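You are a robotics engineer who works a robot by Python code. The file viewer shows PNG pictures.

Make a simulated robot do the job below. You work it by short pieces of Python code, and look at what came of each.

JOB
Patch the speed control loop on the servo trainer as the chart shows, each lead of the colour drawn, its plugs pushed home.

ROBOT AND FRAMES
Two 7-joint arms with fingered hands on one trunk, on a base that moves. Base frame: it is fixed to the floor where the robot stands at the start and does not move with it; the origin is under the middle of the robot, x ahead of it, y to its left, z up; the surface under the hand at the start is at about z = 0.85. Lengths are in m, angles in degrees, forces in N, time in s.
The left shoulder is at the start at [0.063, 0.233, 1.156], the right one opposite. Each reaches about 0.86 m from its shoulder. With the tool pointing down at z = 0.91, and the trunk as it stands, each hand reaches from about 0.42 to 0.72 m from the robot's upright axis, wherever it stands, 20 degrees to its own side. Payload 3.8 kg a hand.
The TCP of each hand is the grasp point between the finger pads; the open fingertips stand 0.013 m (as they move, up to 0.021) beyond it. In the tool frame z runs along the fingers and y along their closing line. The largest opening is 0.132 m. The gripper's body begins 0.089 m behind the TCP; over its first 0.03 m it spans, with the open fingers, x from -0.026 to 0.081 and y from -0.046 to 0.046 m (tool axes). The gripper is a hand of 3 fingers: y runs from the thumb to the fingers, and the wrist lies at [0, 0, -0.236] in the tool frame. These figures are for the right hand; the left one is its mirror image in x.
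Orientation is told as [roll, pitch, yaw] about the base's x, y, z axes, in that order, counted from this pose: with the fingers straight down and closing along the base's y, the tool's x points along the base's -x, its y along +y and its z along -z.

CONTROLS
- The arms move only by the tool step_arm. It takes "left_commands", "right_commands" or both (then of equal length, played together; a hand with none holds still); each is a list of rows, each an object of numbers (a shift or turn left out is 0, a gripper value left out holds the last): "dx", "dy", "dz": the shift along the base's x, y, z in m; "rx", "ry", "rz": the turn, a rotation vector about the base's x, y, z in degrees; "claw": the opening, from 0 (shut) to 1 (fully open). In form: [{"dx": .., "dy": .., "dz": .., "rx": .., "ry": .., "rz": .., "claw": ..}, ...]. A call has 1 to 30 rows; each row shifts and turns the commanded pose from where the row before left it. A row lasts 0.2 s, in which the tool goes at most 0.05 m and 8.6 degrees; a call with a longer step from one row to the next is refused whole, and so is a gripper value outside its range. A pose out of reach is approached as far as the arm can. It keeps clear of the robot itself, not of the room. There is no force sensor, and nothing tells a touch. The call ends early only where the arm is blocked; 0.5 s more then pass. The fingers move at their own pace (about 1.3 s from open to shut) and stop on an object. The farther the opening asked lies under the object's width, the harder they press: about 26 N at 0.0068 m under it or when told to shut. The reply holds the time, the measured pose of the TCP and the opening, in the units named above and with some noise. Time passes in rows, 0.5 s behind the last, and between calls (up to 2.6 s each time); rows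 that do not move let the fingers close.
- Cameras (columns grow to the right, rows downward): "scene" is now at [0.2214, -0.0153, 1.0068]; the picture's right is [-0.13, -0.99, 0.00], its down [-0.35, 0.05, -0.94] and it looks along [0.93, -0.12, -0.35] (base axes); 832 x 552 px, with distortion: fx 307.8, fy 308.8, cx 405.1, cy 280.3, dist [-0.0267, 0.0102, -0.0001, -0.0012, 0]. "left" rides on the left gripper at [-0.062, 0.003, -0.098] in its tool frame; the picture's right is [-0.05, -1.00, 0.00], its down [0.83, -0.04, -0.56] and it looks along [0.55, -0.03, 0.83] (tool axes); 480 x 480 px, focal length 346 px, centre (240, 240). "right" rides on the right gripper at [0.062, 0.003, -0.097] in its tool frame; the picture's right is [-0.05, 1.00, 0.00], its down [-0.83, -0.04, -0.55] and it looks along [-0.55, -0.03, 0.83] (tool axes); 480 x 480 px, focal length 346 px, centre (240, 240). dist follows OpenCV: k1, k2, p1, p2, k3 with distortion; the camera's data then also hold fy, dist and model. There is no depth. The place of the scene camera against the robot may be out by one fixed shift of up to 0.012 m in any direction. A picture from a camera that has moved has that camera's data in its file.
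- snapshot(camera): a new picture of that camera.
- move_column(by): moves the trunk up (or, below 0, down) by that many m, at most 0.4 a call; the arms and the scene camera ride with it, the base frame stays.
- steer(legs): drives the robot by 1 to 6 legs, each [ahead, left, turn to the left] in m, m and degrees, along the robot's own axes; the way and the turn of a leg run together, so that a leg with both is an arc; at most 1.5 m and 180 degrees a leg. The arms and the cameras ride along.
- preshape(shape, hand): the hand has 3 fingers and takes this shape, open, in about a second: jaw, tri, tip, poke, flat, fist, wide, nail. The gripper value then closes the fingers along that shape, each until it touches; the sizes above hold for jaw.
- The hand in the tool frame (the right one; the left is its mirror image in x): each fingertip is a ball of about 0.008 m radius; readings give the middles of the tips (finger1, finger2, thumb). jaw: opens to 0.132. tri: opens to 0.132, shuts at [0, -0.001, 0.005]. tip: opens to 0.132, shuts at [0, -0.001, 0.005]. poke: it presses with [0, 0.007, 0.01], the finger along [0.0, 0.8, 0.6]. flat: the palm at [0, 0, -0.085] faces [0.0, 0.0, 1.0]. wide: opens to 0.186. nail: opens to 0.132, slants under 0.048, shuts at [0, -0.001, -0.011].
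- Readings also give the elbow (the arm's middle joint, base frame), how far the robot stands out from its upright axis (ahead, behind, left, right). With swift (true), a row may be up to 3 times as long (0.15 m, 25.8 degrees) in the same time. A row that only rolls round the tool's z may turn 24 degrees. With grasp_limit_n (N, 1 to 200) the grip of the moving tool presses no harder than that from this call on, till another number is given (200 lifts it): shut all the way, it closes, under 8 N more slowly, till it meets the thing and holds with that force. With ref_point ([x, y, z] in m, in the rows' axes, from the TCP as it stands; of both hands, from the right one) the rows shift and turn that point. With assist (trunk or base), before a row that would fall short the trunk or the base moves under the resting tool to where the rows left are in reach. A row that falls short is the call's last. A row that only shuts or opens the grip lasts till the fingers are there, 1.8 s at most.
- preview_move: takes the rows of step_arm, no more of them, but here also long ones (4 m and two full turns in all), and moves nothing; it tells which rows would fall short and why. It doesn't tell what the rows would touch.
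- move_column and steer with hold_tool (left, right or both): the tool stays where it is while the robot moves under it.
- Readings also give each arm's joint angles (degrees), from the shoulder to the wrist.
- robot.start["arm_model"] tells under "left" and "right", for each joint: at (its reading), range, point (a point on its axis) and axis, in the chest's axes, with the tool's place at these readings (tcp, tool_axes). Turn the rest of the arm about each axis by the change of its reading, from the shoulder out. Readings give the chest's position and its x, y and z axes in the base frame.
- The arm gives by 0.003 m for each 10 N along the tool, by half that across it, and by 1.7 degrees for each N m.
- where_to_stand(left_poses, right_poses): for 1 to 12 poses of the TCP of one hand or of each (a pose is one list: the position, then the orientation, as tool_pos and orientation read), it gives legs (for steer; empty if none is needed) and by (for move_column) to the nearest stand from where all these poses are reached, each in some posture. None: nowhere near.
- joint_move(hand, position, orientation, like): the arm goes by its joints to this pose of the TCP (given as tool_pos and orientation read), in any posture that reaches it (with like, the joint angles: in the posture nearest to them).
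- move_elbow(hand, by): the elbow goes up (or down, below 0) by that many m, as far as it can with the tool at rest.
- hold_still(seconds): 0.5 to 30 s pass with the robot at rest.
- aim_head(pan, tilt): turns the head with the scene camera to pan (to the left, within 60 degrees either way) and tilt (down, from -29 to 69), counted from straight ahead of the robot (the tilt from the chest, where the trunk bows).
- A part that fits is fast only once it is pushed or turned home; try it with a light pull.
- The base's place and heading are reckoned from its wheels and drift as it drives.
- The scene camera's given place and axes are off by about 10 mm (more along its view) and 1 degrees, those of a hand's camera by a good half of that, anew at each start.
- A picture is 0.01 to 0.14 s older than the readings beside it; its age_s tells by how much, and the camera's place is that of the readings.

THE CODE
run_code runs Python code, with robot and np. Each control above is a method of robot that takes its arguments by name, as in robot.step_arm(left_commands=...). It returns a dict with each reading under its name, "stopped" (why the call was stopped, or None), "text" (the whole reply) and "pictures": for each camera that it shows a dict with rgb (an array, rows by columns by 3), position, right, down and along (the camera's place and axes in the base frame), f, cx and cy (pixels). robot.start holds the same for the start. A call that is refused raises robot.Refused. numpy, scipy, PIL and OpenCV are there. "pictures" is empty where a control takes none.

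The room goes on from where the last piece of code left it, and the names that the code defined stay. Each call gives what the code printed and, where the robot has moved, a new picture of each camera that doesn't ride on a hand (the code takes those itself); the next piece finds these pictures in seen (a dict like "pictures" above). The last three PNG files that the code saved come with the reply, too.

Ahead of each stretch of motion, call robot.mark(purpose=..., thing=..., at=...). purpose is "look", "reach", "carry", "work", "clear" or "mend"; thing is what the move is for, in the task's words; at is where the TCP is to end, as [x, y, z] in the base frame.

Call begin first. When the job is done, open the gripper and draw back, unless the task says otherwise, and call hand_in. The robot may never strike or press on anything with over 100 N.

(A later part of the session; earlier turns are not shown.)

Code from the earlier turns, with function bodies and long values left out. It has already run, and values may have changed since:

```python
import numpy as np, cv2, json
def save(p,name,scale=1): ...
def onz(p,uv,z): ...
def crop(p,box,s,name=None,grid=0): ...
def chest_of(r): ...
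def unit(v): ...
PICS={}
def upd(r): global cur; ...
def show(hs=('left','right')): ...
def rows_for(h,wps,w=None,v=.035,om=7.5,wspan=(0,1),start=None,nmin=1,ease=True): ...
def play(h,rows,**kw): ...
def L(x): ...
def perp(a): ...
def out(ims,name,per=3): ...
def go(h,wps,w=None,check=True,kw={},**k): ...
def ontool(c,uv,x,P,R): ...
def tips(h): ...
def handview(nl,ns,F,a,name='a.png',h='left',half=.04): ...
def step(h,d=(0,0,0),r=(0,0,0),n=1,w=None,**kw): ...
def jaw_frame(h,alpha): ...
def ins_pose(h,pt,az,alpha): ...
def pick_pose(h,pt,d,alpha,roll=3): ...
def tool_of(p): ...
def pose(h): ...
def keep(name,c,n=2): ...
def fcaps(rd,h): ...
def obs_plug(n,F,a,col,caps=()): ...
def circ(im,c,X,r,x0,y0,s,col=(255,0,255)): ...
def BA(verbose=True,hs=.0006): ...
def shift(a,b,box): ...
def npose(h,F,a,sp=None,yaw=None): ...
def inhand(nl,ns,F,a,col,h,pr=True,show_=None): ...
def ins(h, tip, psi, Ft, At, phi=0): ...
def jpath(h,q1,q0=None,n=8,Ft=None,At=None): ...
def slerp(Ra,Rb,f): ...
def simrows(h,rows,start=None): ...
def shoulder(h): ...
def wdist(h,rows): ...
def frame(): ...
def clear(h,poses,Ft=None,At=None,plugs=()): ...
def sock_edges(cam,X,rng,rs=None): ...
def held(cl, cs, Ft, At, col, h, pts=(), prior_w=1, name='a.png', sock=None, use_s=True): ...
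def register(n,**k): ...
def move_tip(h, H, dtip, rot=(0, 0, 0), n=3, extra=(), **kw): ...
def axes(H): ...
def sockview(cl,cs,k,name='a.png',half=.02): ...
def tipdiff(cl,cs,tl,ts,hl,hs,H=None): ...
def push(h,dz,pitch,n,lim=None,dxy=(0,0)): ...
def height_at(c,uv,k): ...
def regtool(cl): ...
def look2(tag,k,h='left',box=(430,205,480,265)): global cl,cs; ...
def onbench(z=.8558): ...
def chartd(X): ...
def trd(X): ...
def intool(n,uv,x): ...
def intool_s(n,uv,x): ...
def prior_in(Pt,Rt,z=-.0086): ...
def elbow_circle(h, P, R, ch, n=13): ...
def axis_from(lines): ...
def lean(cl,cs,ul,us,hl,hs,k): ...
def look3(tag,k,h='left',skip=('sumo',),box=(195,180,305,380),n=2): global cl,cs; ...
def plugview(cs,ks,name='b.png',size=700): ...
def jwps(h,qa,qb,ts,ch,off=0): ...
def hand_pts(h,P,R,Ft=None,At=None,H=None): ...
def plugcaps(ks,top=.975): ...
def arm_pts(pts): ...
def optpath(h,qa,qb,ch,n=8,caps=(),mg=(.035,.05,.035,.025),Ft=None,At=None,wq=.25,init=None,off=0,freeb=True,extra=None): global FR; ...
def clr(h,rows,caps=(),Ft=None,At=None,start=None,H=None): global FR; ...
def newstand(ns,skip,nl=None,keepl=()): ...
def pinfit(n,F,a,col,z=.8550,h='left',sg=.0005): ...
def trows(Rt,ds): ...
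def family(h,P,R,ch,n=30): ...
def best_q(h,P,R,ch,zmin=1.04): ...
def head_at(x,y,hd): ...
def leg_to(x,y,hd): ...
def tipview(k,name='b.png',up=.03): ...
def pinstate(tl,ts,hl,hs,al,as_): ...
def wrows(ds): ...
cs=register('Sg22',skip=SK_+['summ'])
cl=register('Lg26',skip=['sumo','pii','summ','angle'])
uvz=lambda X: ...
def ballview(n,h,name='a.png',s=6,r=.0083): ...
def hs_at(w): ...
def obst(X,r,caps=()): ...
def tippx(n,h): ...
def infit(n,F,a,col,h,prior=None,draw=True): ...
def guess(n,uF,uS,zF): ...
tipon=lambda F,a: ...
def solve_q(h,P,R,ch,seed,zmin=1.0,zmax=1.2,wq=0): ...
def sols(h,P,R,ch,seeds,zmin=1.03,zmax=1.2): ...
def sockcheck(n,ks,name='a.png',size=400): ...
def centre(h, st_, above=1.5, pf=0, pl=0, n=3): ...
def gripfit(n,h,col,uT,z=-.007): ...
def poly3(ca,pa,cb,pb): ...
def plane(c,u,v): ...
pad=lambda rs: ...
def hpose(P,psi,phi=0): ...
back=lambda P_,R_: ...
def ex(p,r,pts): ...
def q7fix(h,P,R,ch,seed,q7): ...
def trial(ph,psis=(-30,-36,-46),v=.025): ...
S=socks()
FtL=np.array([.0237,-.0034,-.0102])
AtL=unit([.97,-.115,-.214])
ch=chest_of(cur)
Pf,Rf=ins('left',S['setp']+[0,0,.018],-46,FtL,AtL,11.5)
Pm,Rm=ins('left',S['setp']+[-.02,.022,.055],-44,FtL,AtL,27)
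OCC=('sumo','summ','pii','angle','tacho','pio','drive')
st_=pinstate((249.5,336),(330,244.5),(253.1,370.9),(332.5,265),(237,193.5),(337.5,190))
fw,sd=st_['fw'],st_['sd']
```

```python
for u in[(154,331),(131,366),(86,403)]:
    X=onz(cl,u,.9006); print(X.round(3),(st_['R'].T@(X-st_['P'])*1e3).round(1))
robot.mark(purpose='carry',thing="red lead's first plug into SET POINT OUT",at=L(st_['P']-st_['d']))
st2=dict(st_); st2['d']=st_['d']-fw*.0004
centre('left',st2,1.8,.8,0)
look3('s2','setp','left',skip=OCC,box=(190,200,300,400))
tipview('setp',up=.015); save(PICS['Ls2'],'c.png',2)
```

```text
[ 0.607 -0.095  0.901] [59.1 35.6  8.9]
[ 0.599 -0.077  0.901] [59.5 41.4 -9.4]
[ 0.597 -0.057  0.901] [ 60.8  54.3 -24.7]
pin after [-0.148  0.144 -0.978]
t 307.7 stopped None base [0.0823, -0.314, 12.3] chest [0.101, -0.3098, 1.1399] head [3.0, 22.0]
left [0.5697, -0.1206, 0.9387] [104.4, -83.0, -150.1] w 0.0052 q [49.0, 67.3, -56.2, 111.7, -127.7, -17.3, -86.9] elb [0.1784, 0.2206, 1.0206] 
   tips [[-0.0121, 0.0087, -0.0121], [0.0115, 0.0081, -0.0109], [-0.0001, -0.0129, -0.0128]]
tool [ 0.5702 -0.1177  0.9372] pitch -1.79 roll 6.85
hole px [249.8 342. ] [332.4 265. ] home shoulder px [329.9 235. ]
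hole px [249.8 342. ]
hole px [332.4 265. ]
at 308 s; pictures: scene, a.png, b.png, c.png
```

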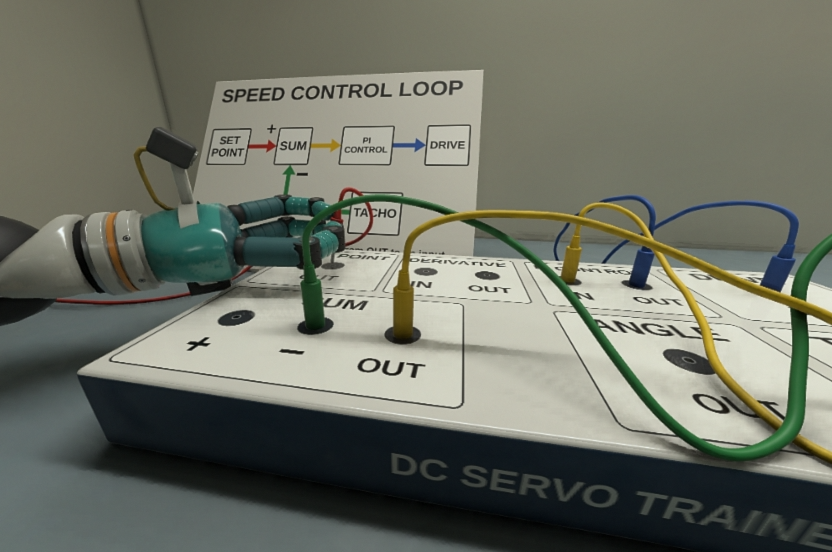

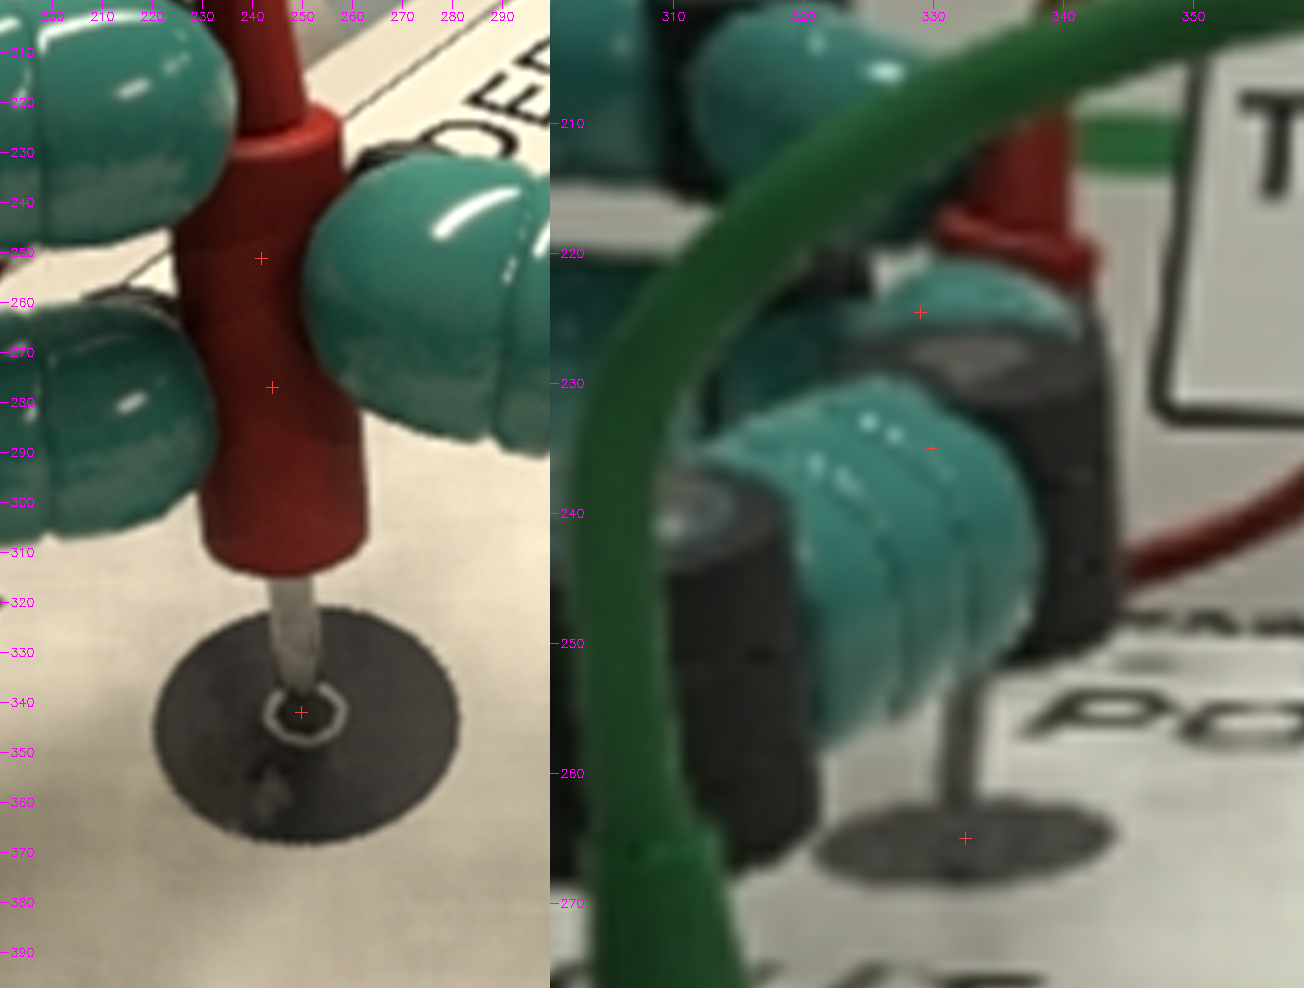

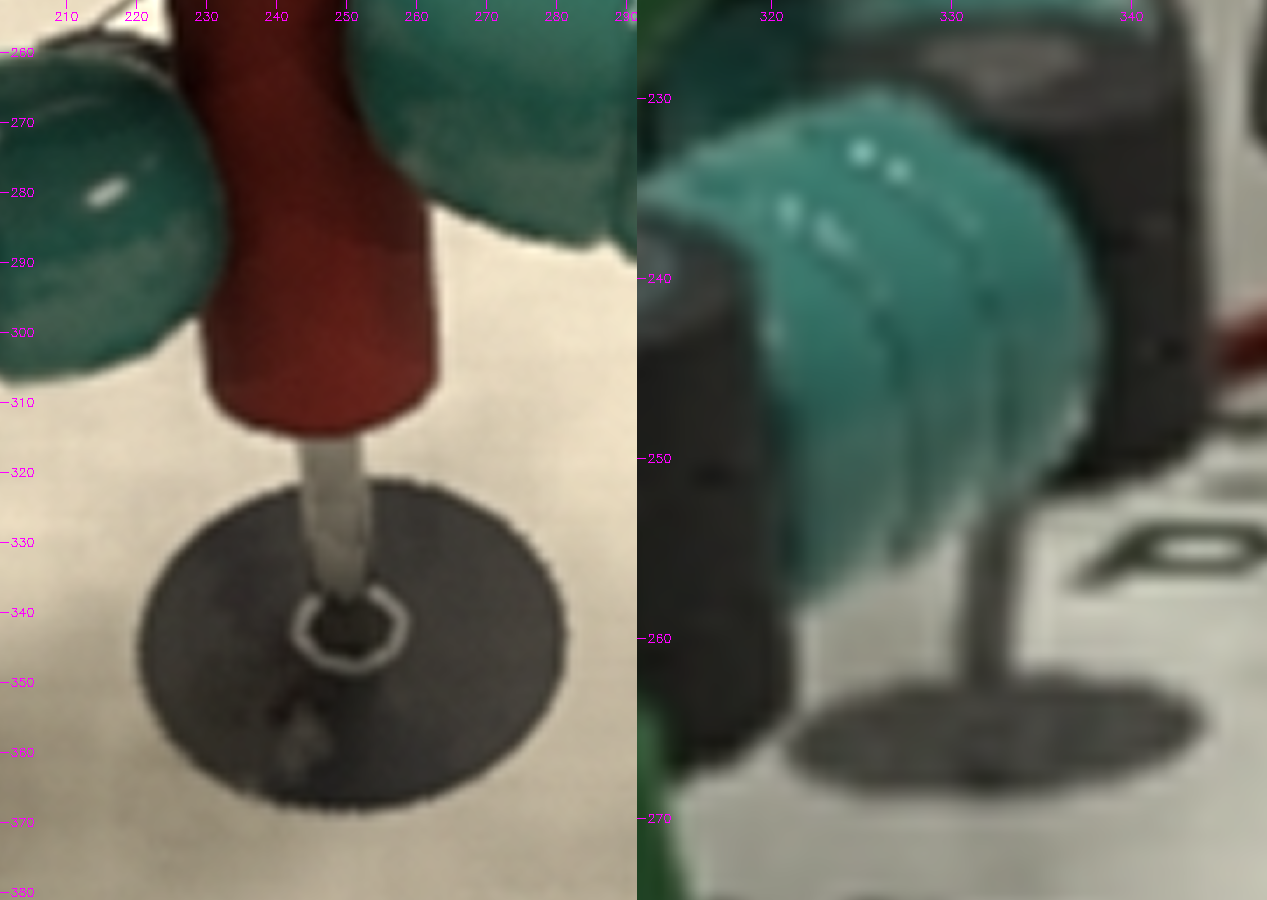

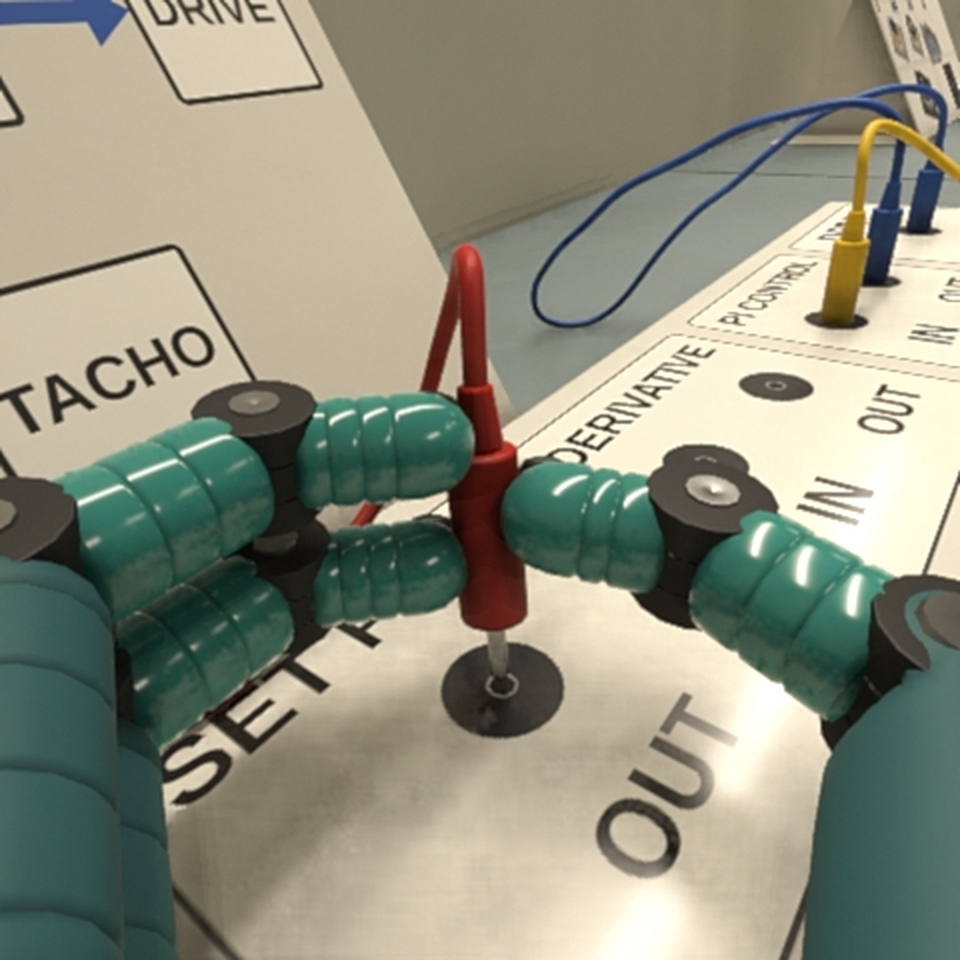

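```python
st_=pinstate((249.5,336),(331.6,262.4),(250.6,342.2),(332.4,265),(237,193.5),(337.3,208)); fw,sd=st_['fw'],st_['sd']
d=st_['d']; df,dl=d@fw*1e3,d@sd*1e3
if abs(df)<1.3 and abs(dl)<1.2:
    robot.mark(purpose='work',thing="push the red plug home in SET POINT OUT",at=[.564,-.112,.920])
    r=play('left',wrows([(-df+.1,-dl,max(0,d[2]*1e3)),(-.35,0,2),(-.45,0,2)])); show(['left'])
    look3('s3','setp','left',skip=OCC,box=(190,200,300,400))
```

```text
tip-hole mm [-0.04  0.31  1.27] res [ 0.1  1.1  0.3 -0.3] hole vs model [ 560.  -109.3  899. ]
tip: fwd -0.25 left 0.19 up 1.27 mm | pin points fwd -10.7 left -0.4 deg | hand pitch -1.8 roll 6.8
in tool: tip [ 34.5  -5.4 -14.5] a [ 0.968 -0.123 -0.217] axis at x=0 [ 0.  -1.  -6.8] F dist 23.6
t 308.6 stopped None base [0.0823, -0.314, 12.3] chest [0.101, -0.31, 1.1399] head [3.0, 22.0]
left [0.5681, -0.1193, 0.9342] [105.1, -82.9, -151.0] w 0.0051 q [48.9, 67.0, -56.8, 111.1, -128.2, -18.0, -86.8] elb [0.1804, 0.2211, 1.023] 
   tips [[-0.0121, 0.0087, -0.0121], [0.0115, 0.0081, -0.0109], [-0.0001, -0.0129, -0.0128]]
tool [ 0.57   -0.1176  0.9327] pitch -1.87 roll 6.88
hole px [249. 333.] [332.3 265. ] home shoulder px [329.8 235.1]
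at 309 s; pictures: scene, a.png
```

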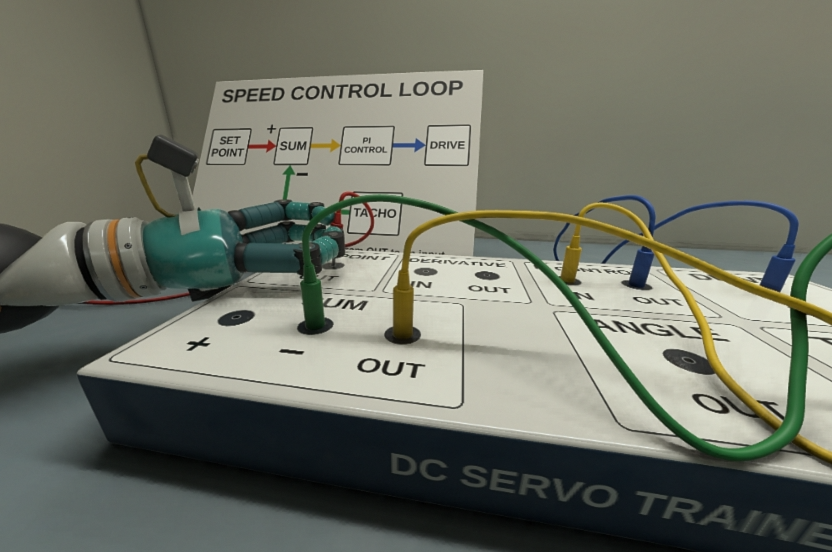

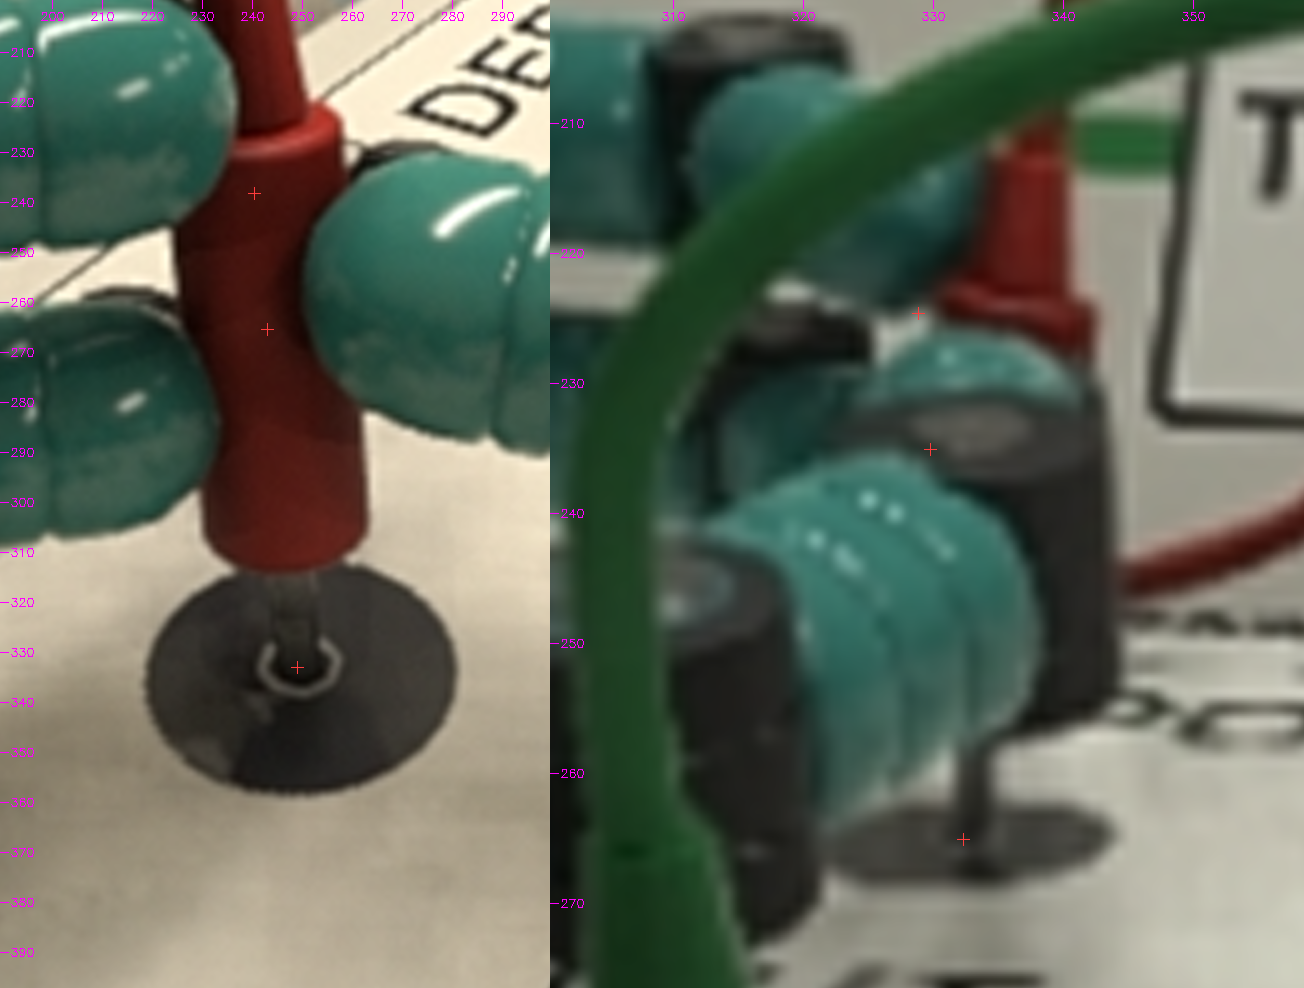

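```python
push('left',.0022,3,4,10,tuple(-fw[:2]*.0058))
look3('s4','setp','left',skip=OCC,box=(190,190,300,390))
Pt,Rt=regtool(cl); print('TCP ahead of hole',(Pt-S['setp'])@fw*1e3,'left',(Pt-S['setp'])@sd*1e3)
```

```text
t 309.7 stopped None base [0.0823, -0.314, 12.3] chest [0.1009, -0.3101, 1.1399] head [3.0, 22.0]
left [0.5657, -0.1183, 0.932] [80.3, -82.9, -126.2] w 0.0041 q [49.5, 68.8, -56.8, 112.8, -127.6, -14.9, -86.4] elb [0.1751, 0.2246, 1.0288] 
   tips [[-0.0117, 0.0091, -0.012], [0.0116, 0.0099, -0.0111], [-0.0001, -0.0129, -0.0128]]
tool [ 0.5668 -0.1147  0.9312] pitch 1.04 roll 7.03
hole px [247.8 318.5] [332.3 265. ] home shoulder px [329.7 235.1]
TCP ahead of hole 8.523821279194138 left 0.820077820533205
at 310 s; pictures: scene, a.png
```

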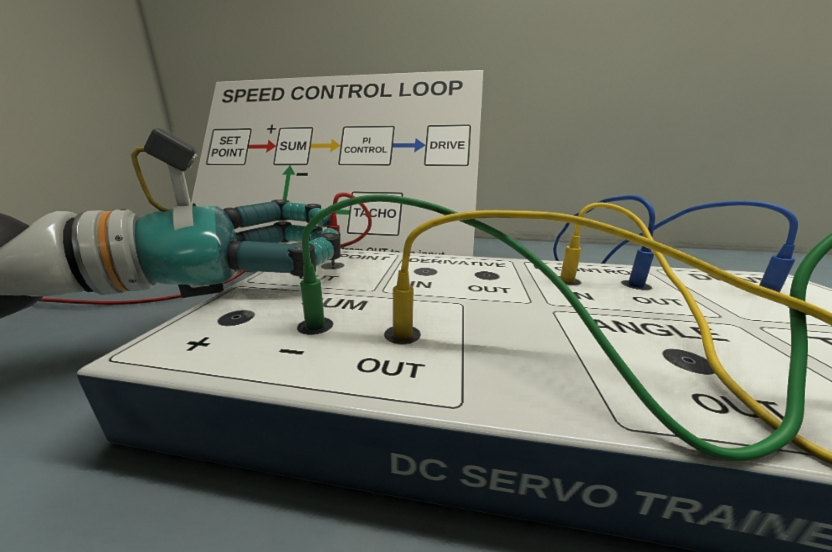

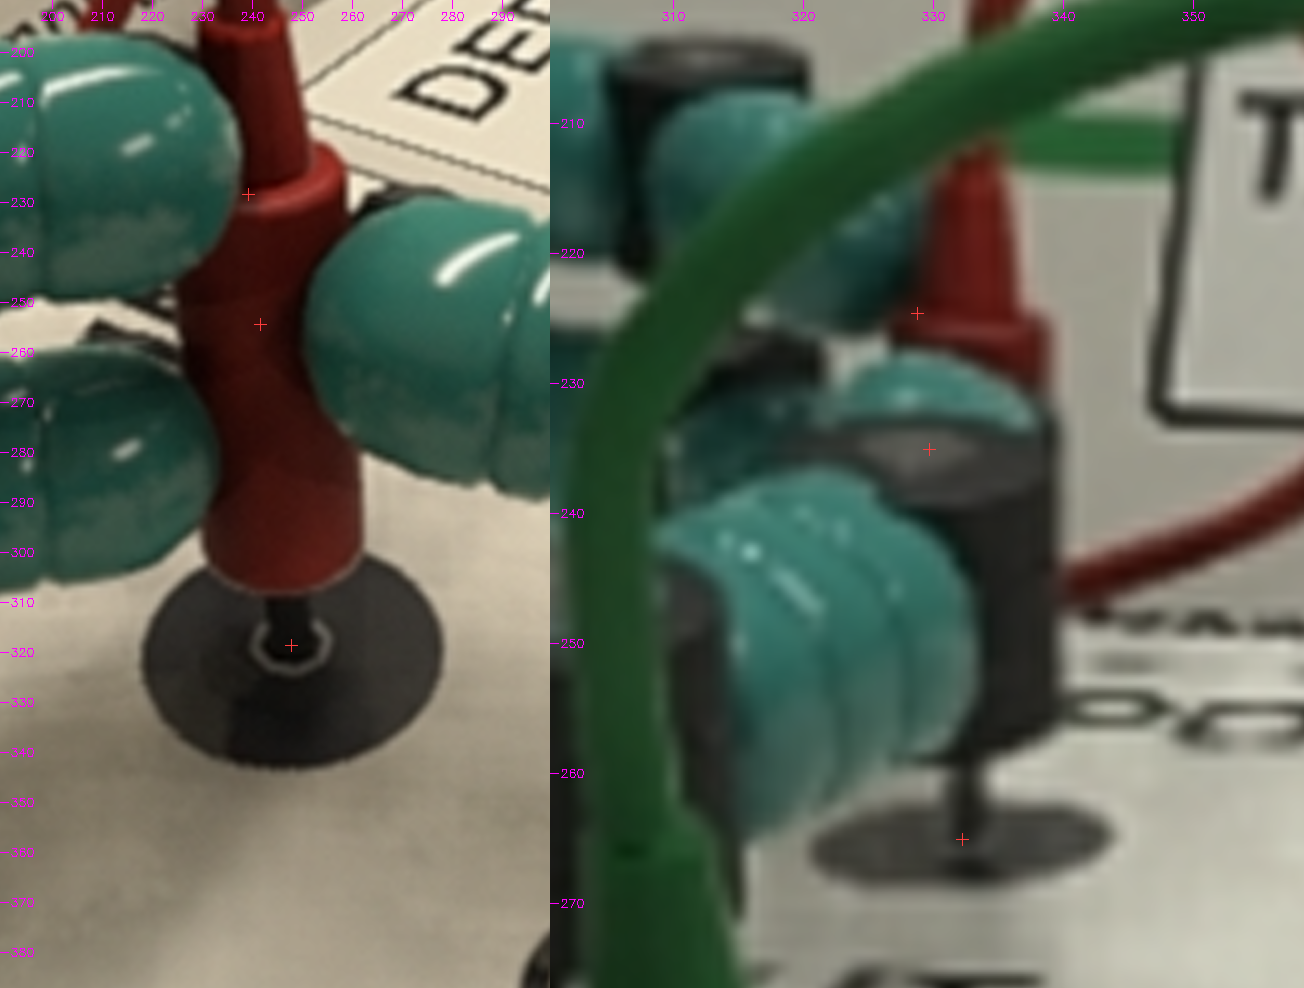

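```python
push('left',.0035,1.5,3,10,tuple(-fw[:2]*.0036))
look3('s5','setp','left',skip=OCC,box=(190,190,300,390))
Pt,Rt=regtool(cl); print('TCP ahead of hole',(Pt-S['setp'])@fw*1e3,'left',(Pt-S['setp'])@sd*1e3)
```

```text
t 310.6 stopped None base [0.0823, -0.314, 12.3] chest [0.1009, -0.3102, 1.1399] head [3.0, 22.0]
left [0.5617, -0.1153, 0.9289] [69.8, -82.7, -116.0] w 0.0035 q [49.8, 70.0, -57.4, 113.4, -127.6, -14.3, -85.7] elb [0.1779, 0.2296, 1.0382] 
   tips [[-0.0117, 0.0091, -0.012], [0.0117, 0.0097, -0.0099], [0.0002, -0.0122, -0.0111]]
tool [ 0.5634 -0.112   0.9277] pitch 2.42 roll 6.87
hole px [245.2 302.5] [332.2 265.1] home shoulder px [329.6 235.1]
TCP ahead of hole 4.194077327996092 left 0.27769736516020943
at 311 s; pictures: scene, a.png
```

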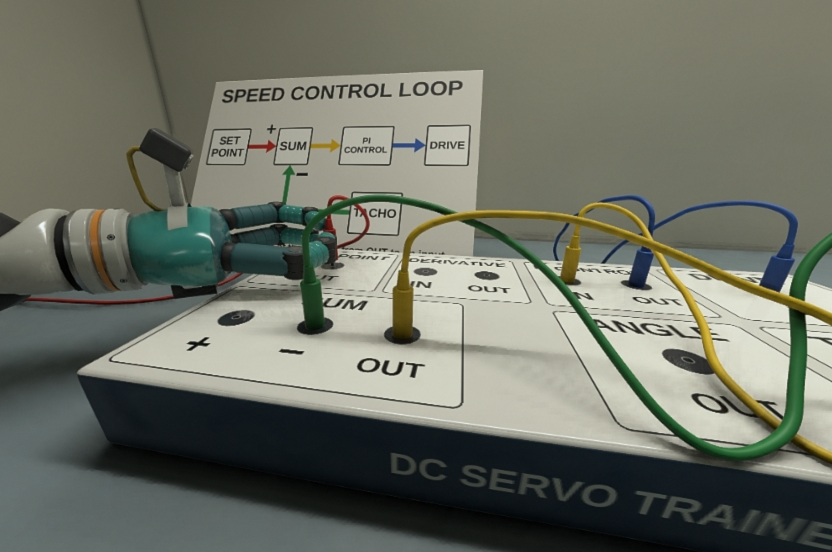

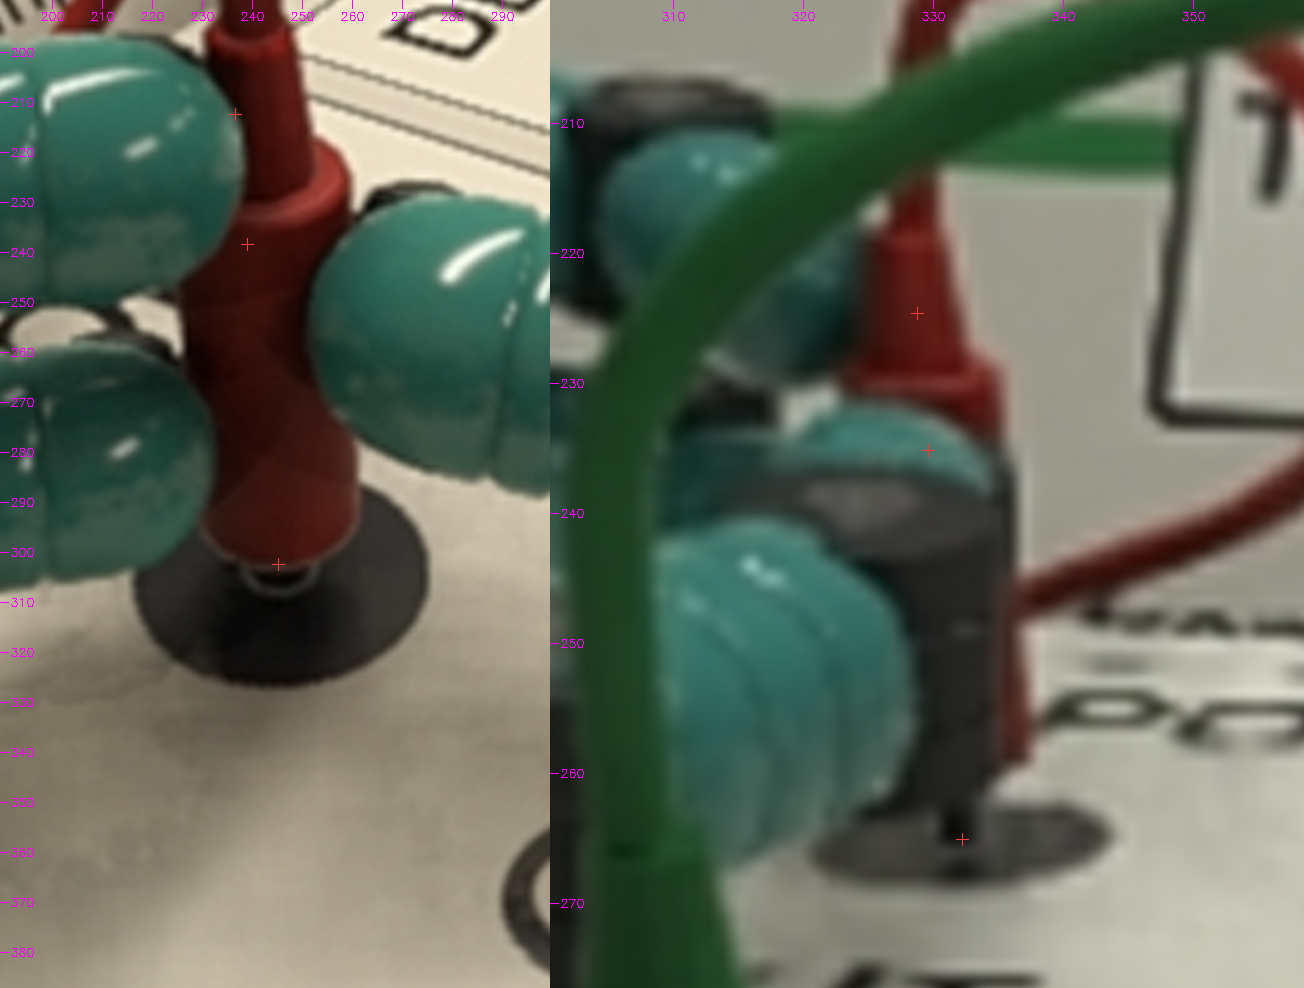

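```python
push('left',.0095,1.5,4,10,tuple(sd[:2]*.0011+fw[:2]*.0006))
look3('s6','setp','left',skip=OCC,box=(190,180,300,380))
Pt,Rt=regtool(cl); print('TCP ahead of hole',(Pt-S['setp'])@fw*1e3,'left',(Pt-S['setp'])@sd*1e3)
plugview(cs,['setp','pii'])
```

```text
t 311.9 stopped None base [0.0823, -0.314, 12.3] chest [0.099, -0.3085, 1.1403] head [3.0, 22.0]
left [0.5642, -0.1171, 0.9216] [61.8, -82.2, -107.9] w 0.0033 q [50.1, 69.6, -57.8, 113.0, -127.7, -13.2, -85.8] elb [0.1753, 0.227, 1.0331] 
   tips [[-0.0119, 0.0086, -0.0112], [0.0117, 0.0097, -0.0099], [0.0, -0.0125, -0.0112]]
tool [ 0.5647 -0.1125  0.9211] pitch 3.66 roll 6.92
hole px [245.5 291.4] [332.3 265.1] home shoulder px [329.8 235.2]
TCP ahead of hole 5.47280189532752 left 0.8128284970458645
at 312 s; pictures: scene, a.png, b.png
```

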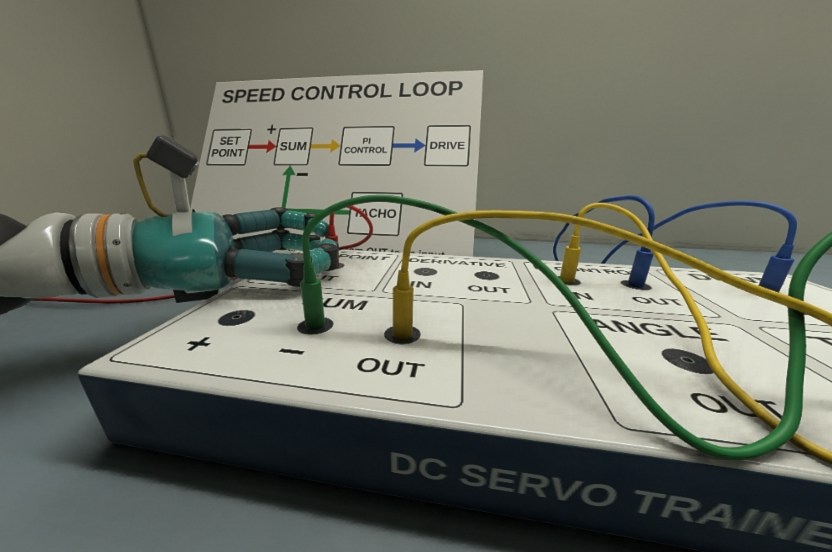

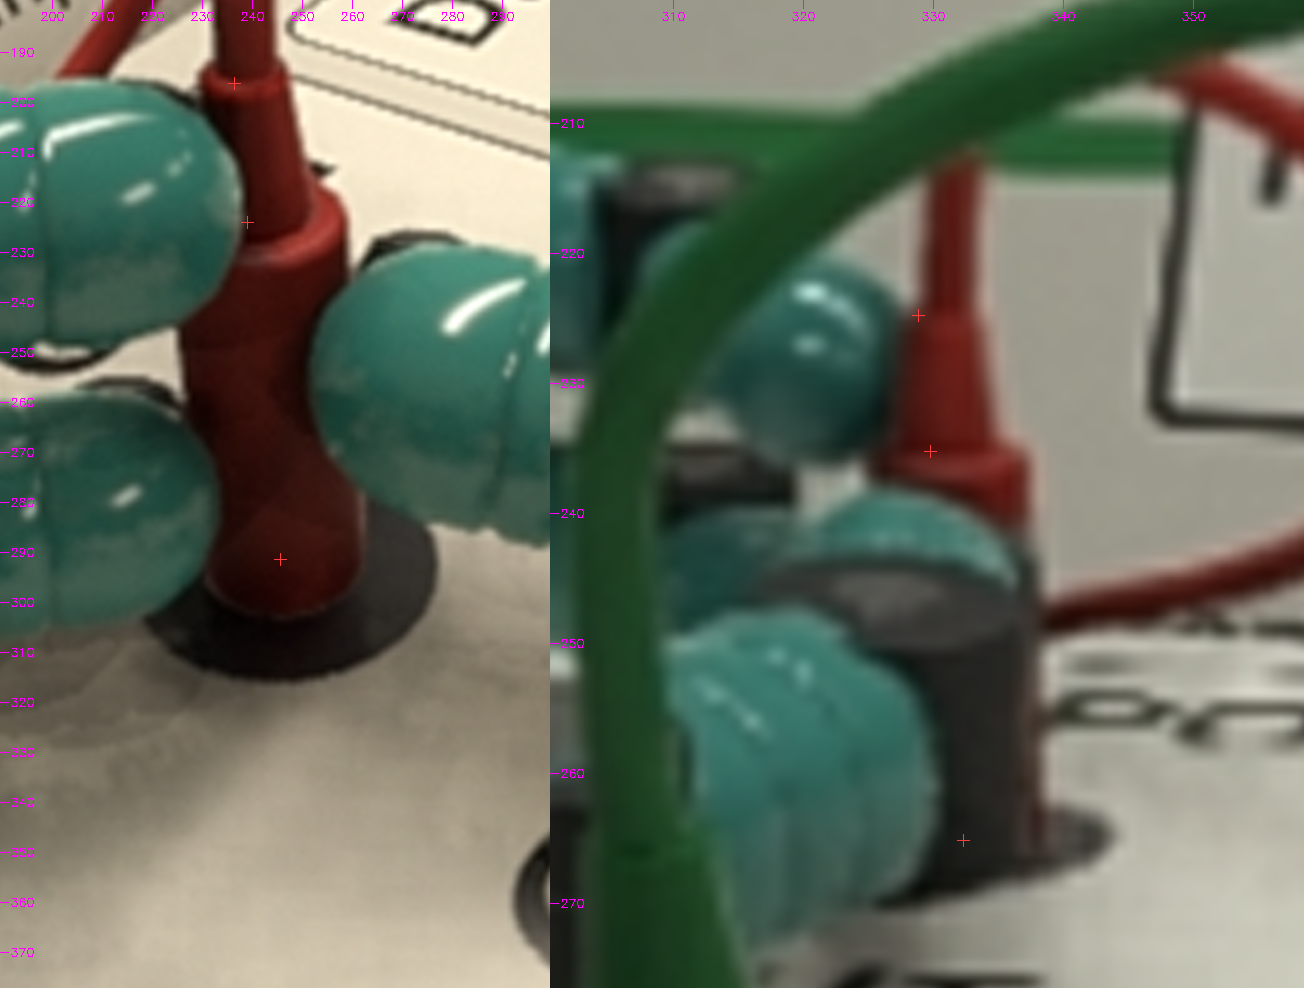

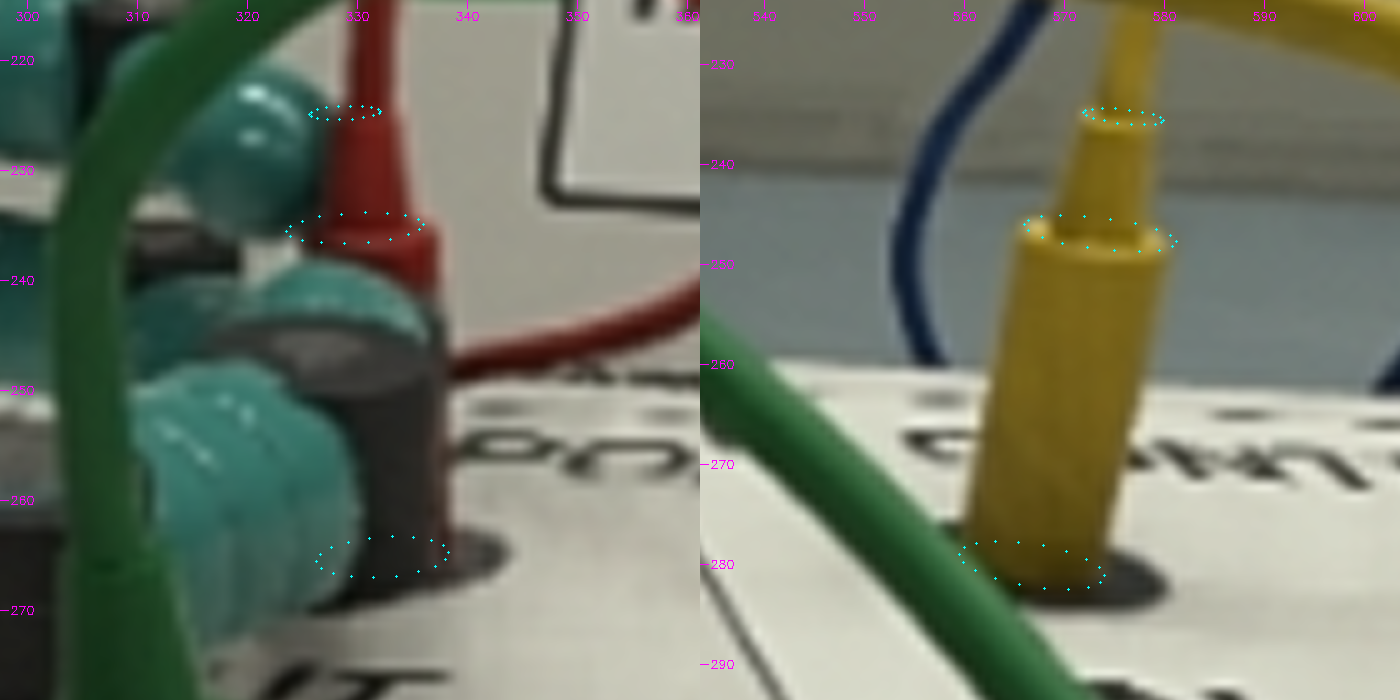

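```python
push('left',.0013,0,2,10,tuple(-fw[:2]*.0015+sd[:2]*.0005))
look3('s7','setp','left',skip=OCC,box=(190,180,300,380))
Pt,Rt=regtool(cl); print('TCP ahead of hole',(Pt-S['setp'])@fw*1e3,'left',(Pt-S['setp'])@sd*1e3)
plugview(cs,['setp','pii'])
```

```text
t 312.7 stopped None base [0.0823, -0.314, 12.3] chest [0.099, -0.3086, 1.1403] head [3.0, 22.0]
left [0.563, -0.1148, 0.9225] [61.7, -82.3, -107.9] w 0.0038 q [50.6, 70.0, -58.6, 112.9, -127.9, -13.8, -85.3] elb [0.1758, 0.2286, 1.037] 
   tips [[-0.0119, 0.0086, -0.0112], [0.0123, 0.0091, -0.0118], [0.0, -0.0125, -0.0112]]
tool [ 0.5644 -0.1116  0.9211] pitch 3.66 roll 6.81
hole px [246.6 289.7] [332.2 265.2] home shoulder px [329.7 235.3]
TCP ahead of hole 4.585398440635801 left 1.246019540028965
at 313 s; pictures: scene, a.png, b.png
```

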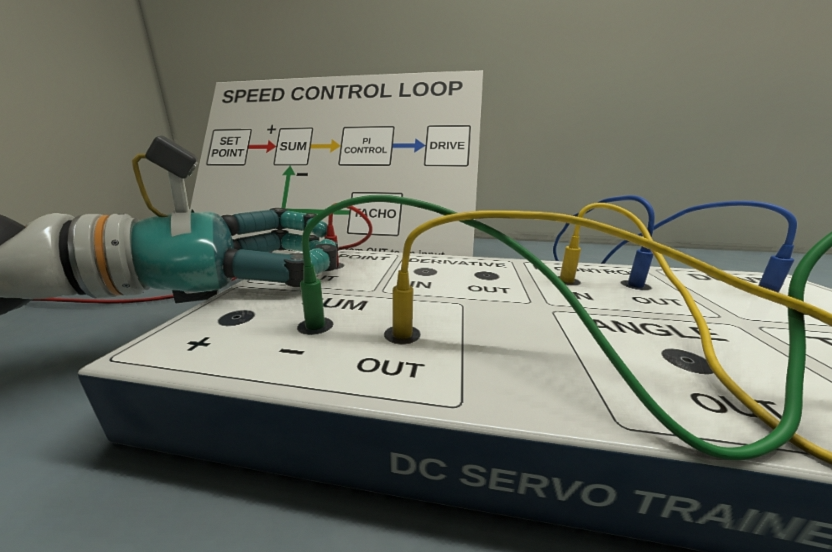

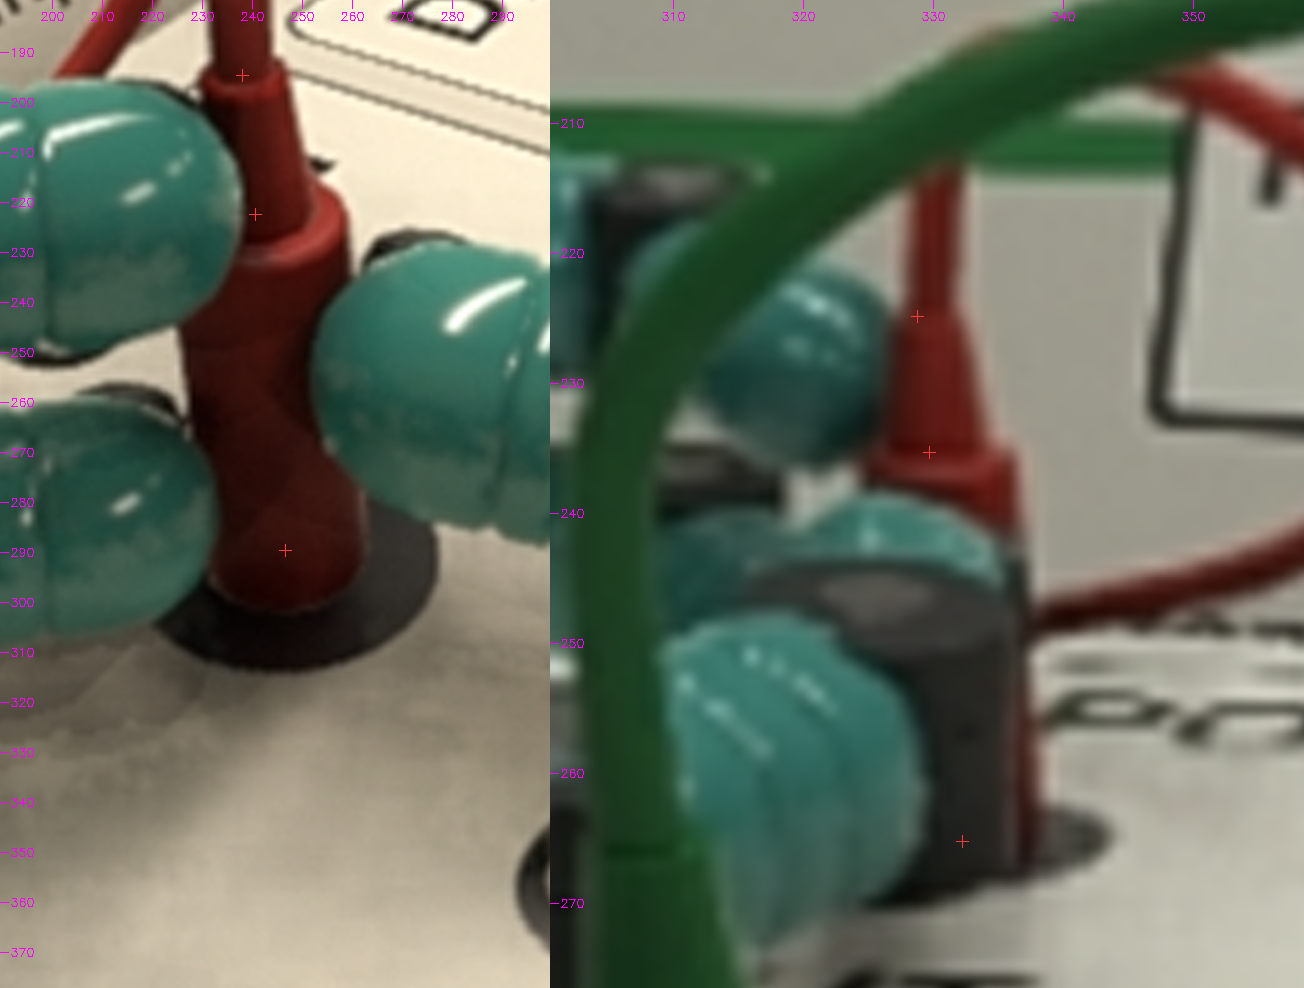

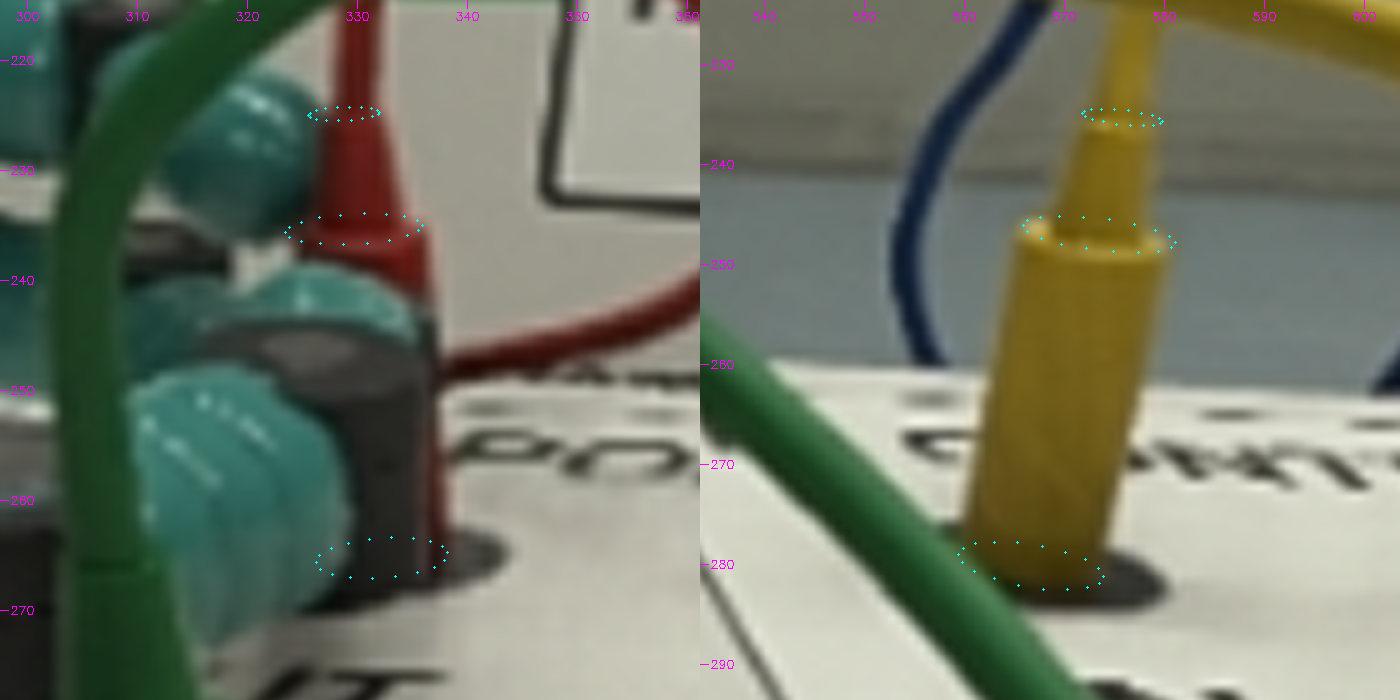

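```python
robot.mark(purpose='work',thing="light pull on the red plug in SET POINT OUT",at=[.564,-.112,.922])
push('left',-.0072,0,3,10)
look3('s8','setp','left',skip=OCC,box=(190,180,300,380))
plugview(cs,['setp','pii'])
crop(cs,(0,230,220,350),6,'c.png',10);
```

```text
t 313.4 stopped None base [0.0823, -0.314, 12.3] chest [0.1005, -0.3101, 1.1404] head [3.0, 22.0]
left [0.5637, -0.113, 0.9213] [56.8, -82.1, -102.9] w 0.0031 q [50.4, 70.4, -58.1, 113.5, -127.5, -12.8, -85.3] elb [0.1775, 0.2323, 1.038] 
   tips [[-0.012, 0.0091, -0.0095], [0.0121, 0.0097, -0.0116], [0.0, -0.0125, -0.0112]]
tool [ 0.5637 -0.1105  0.9209] pitch 4.24 roll 6.62
hole px [246.8 286.7] [332.2 264.8] home shoulder px [329.6 234.8]
at 313 s; pictures: scene, a.png, b.png, c.png
```

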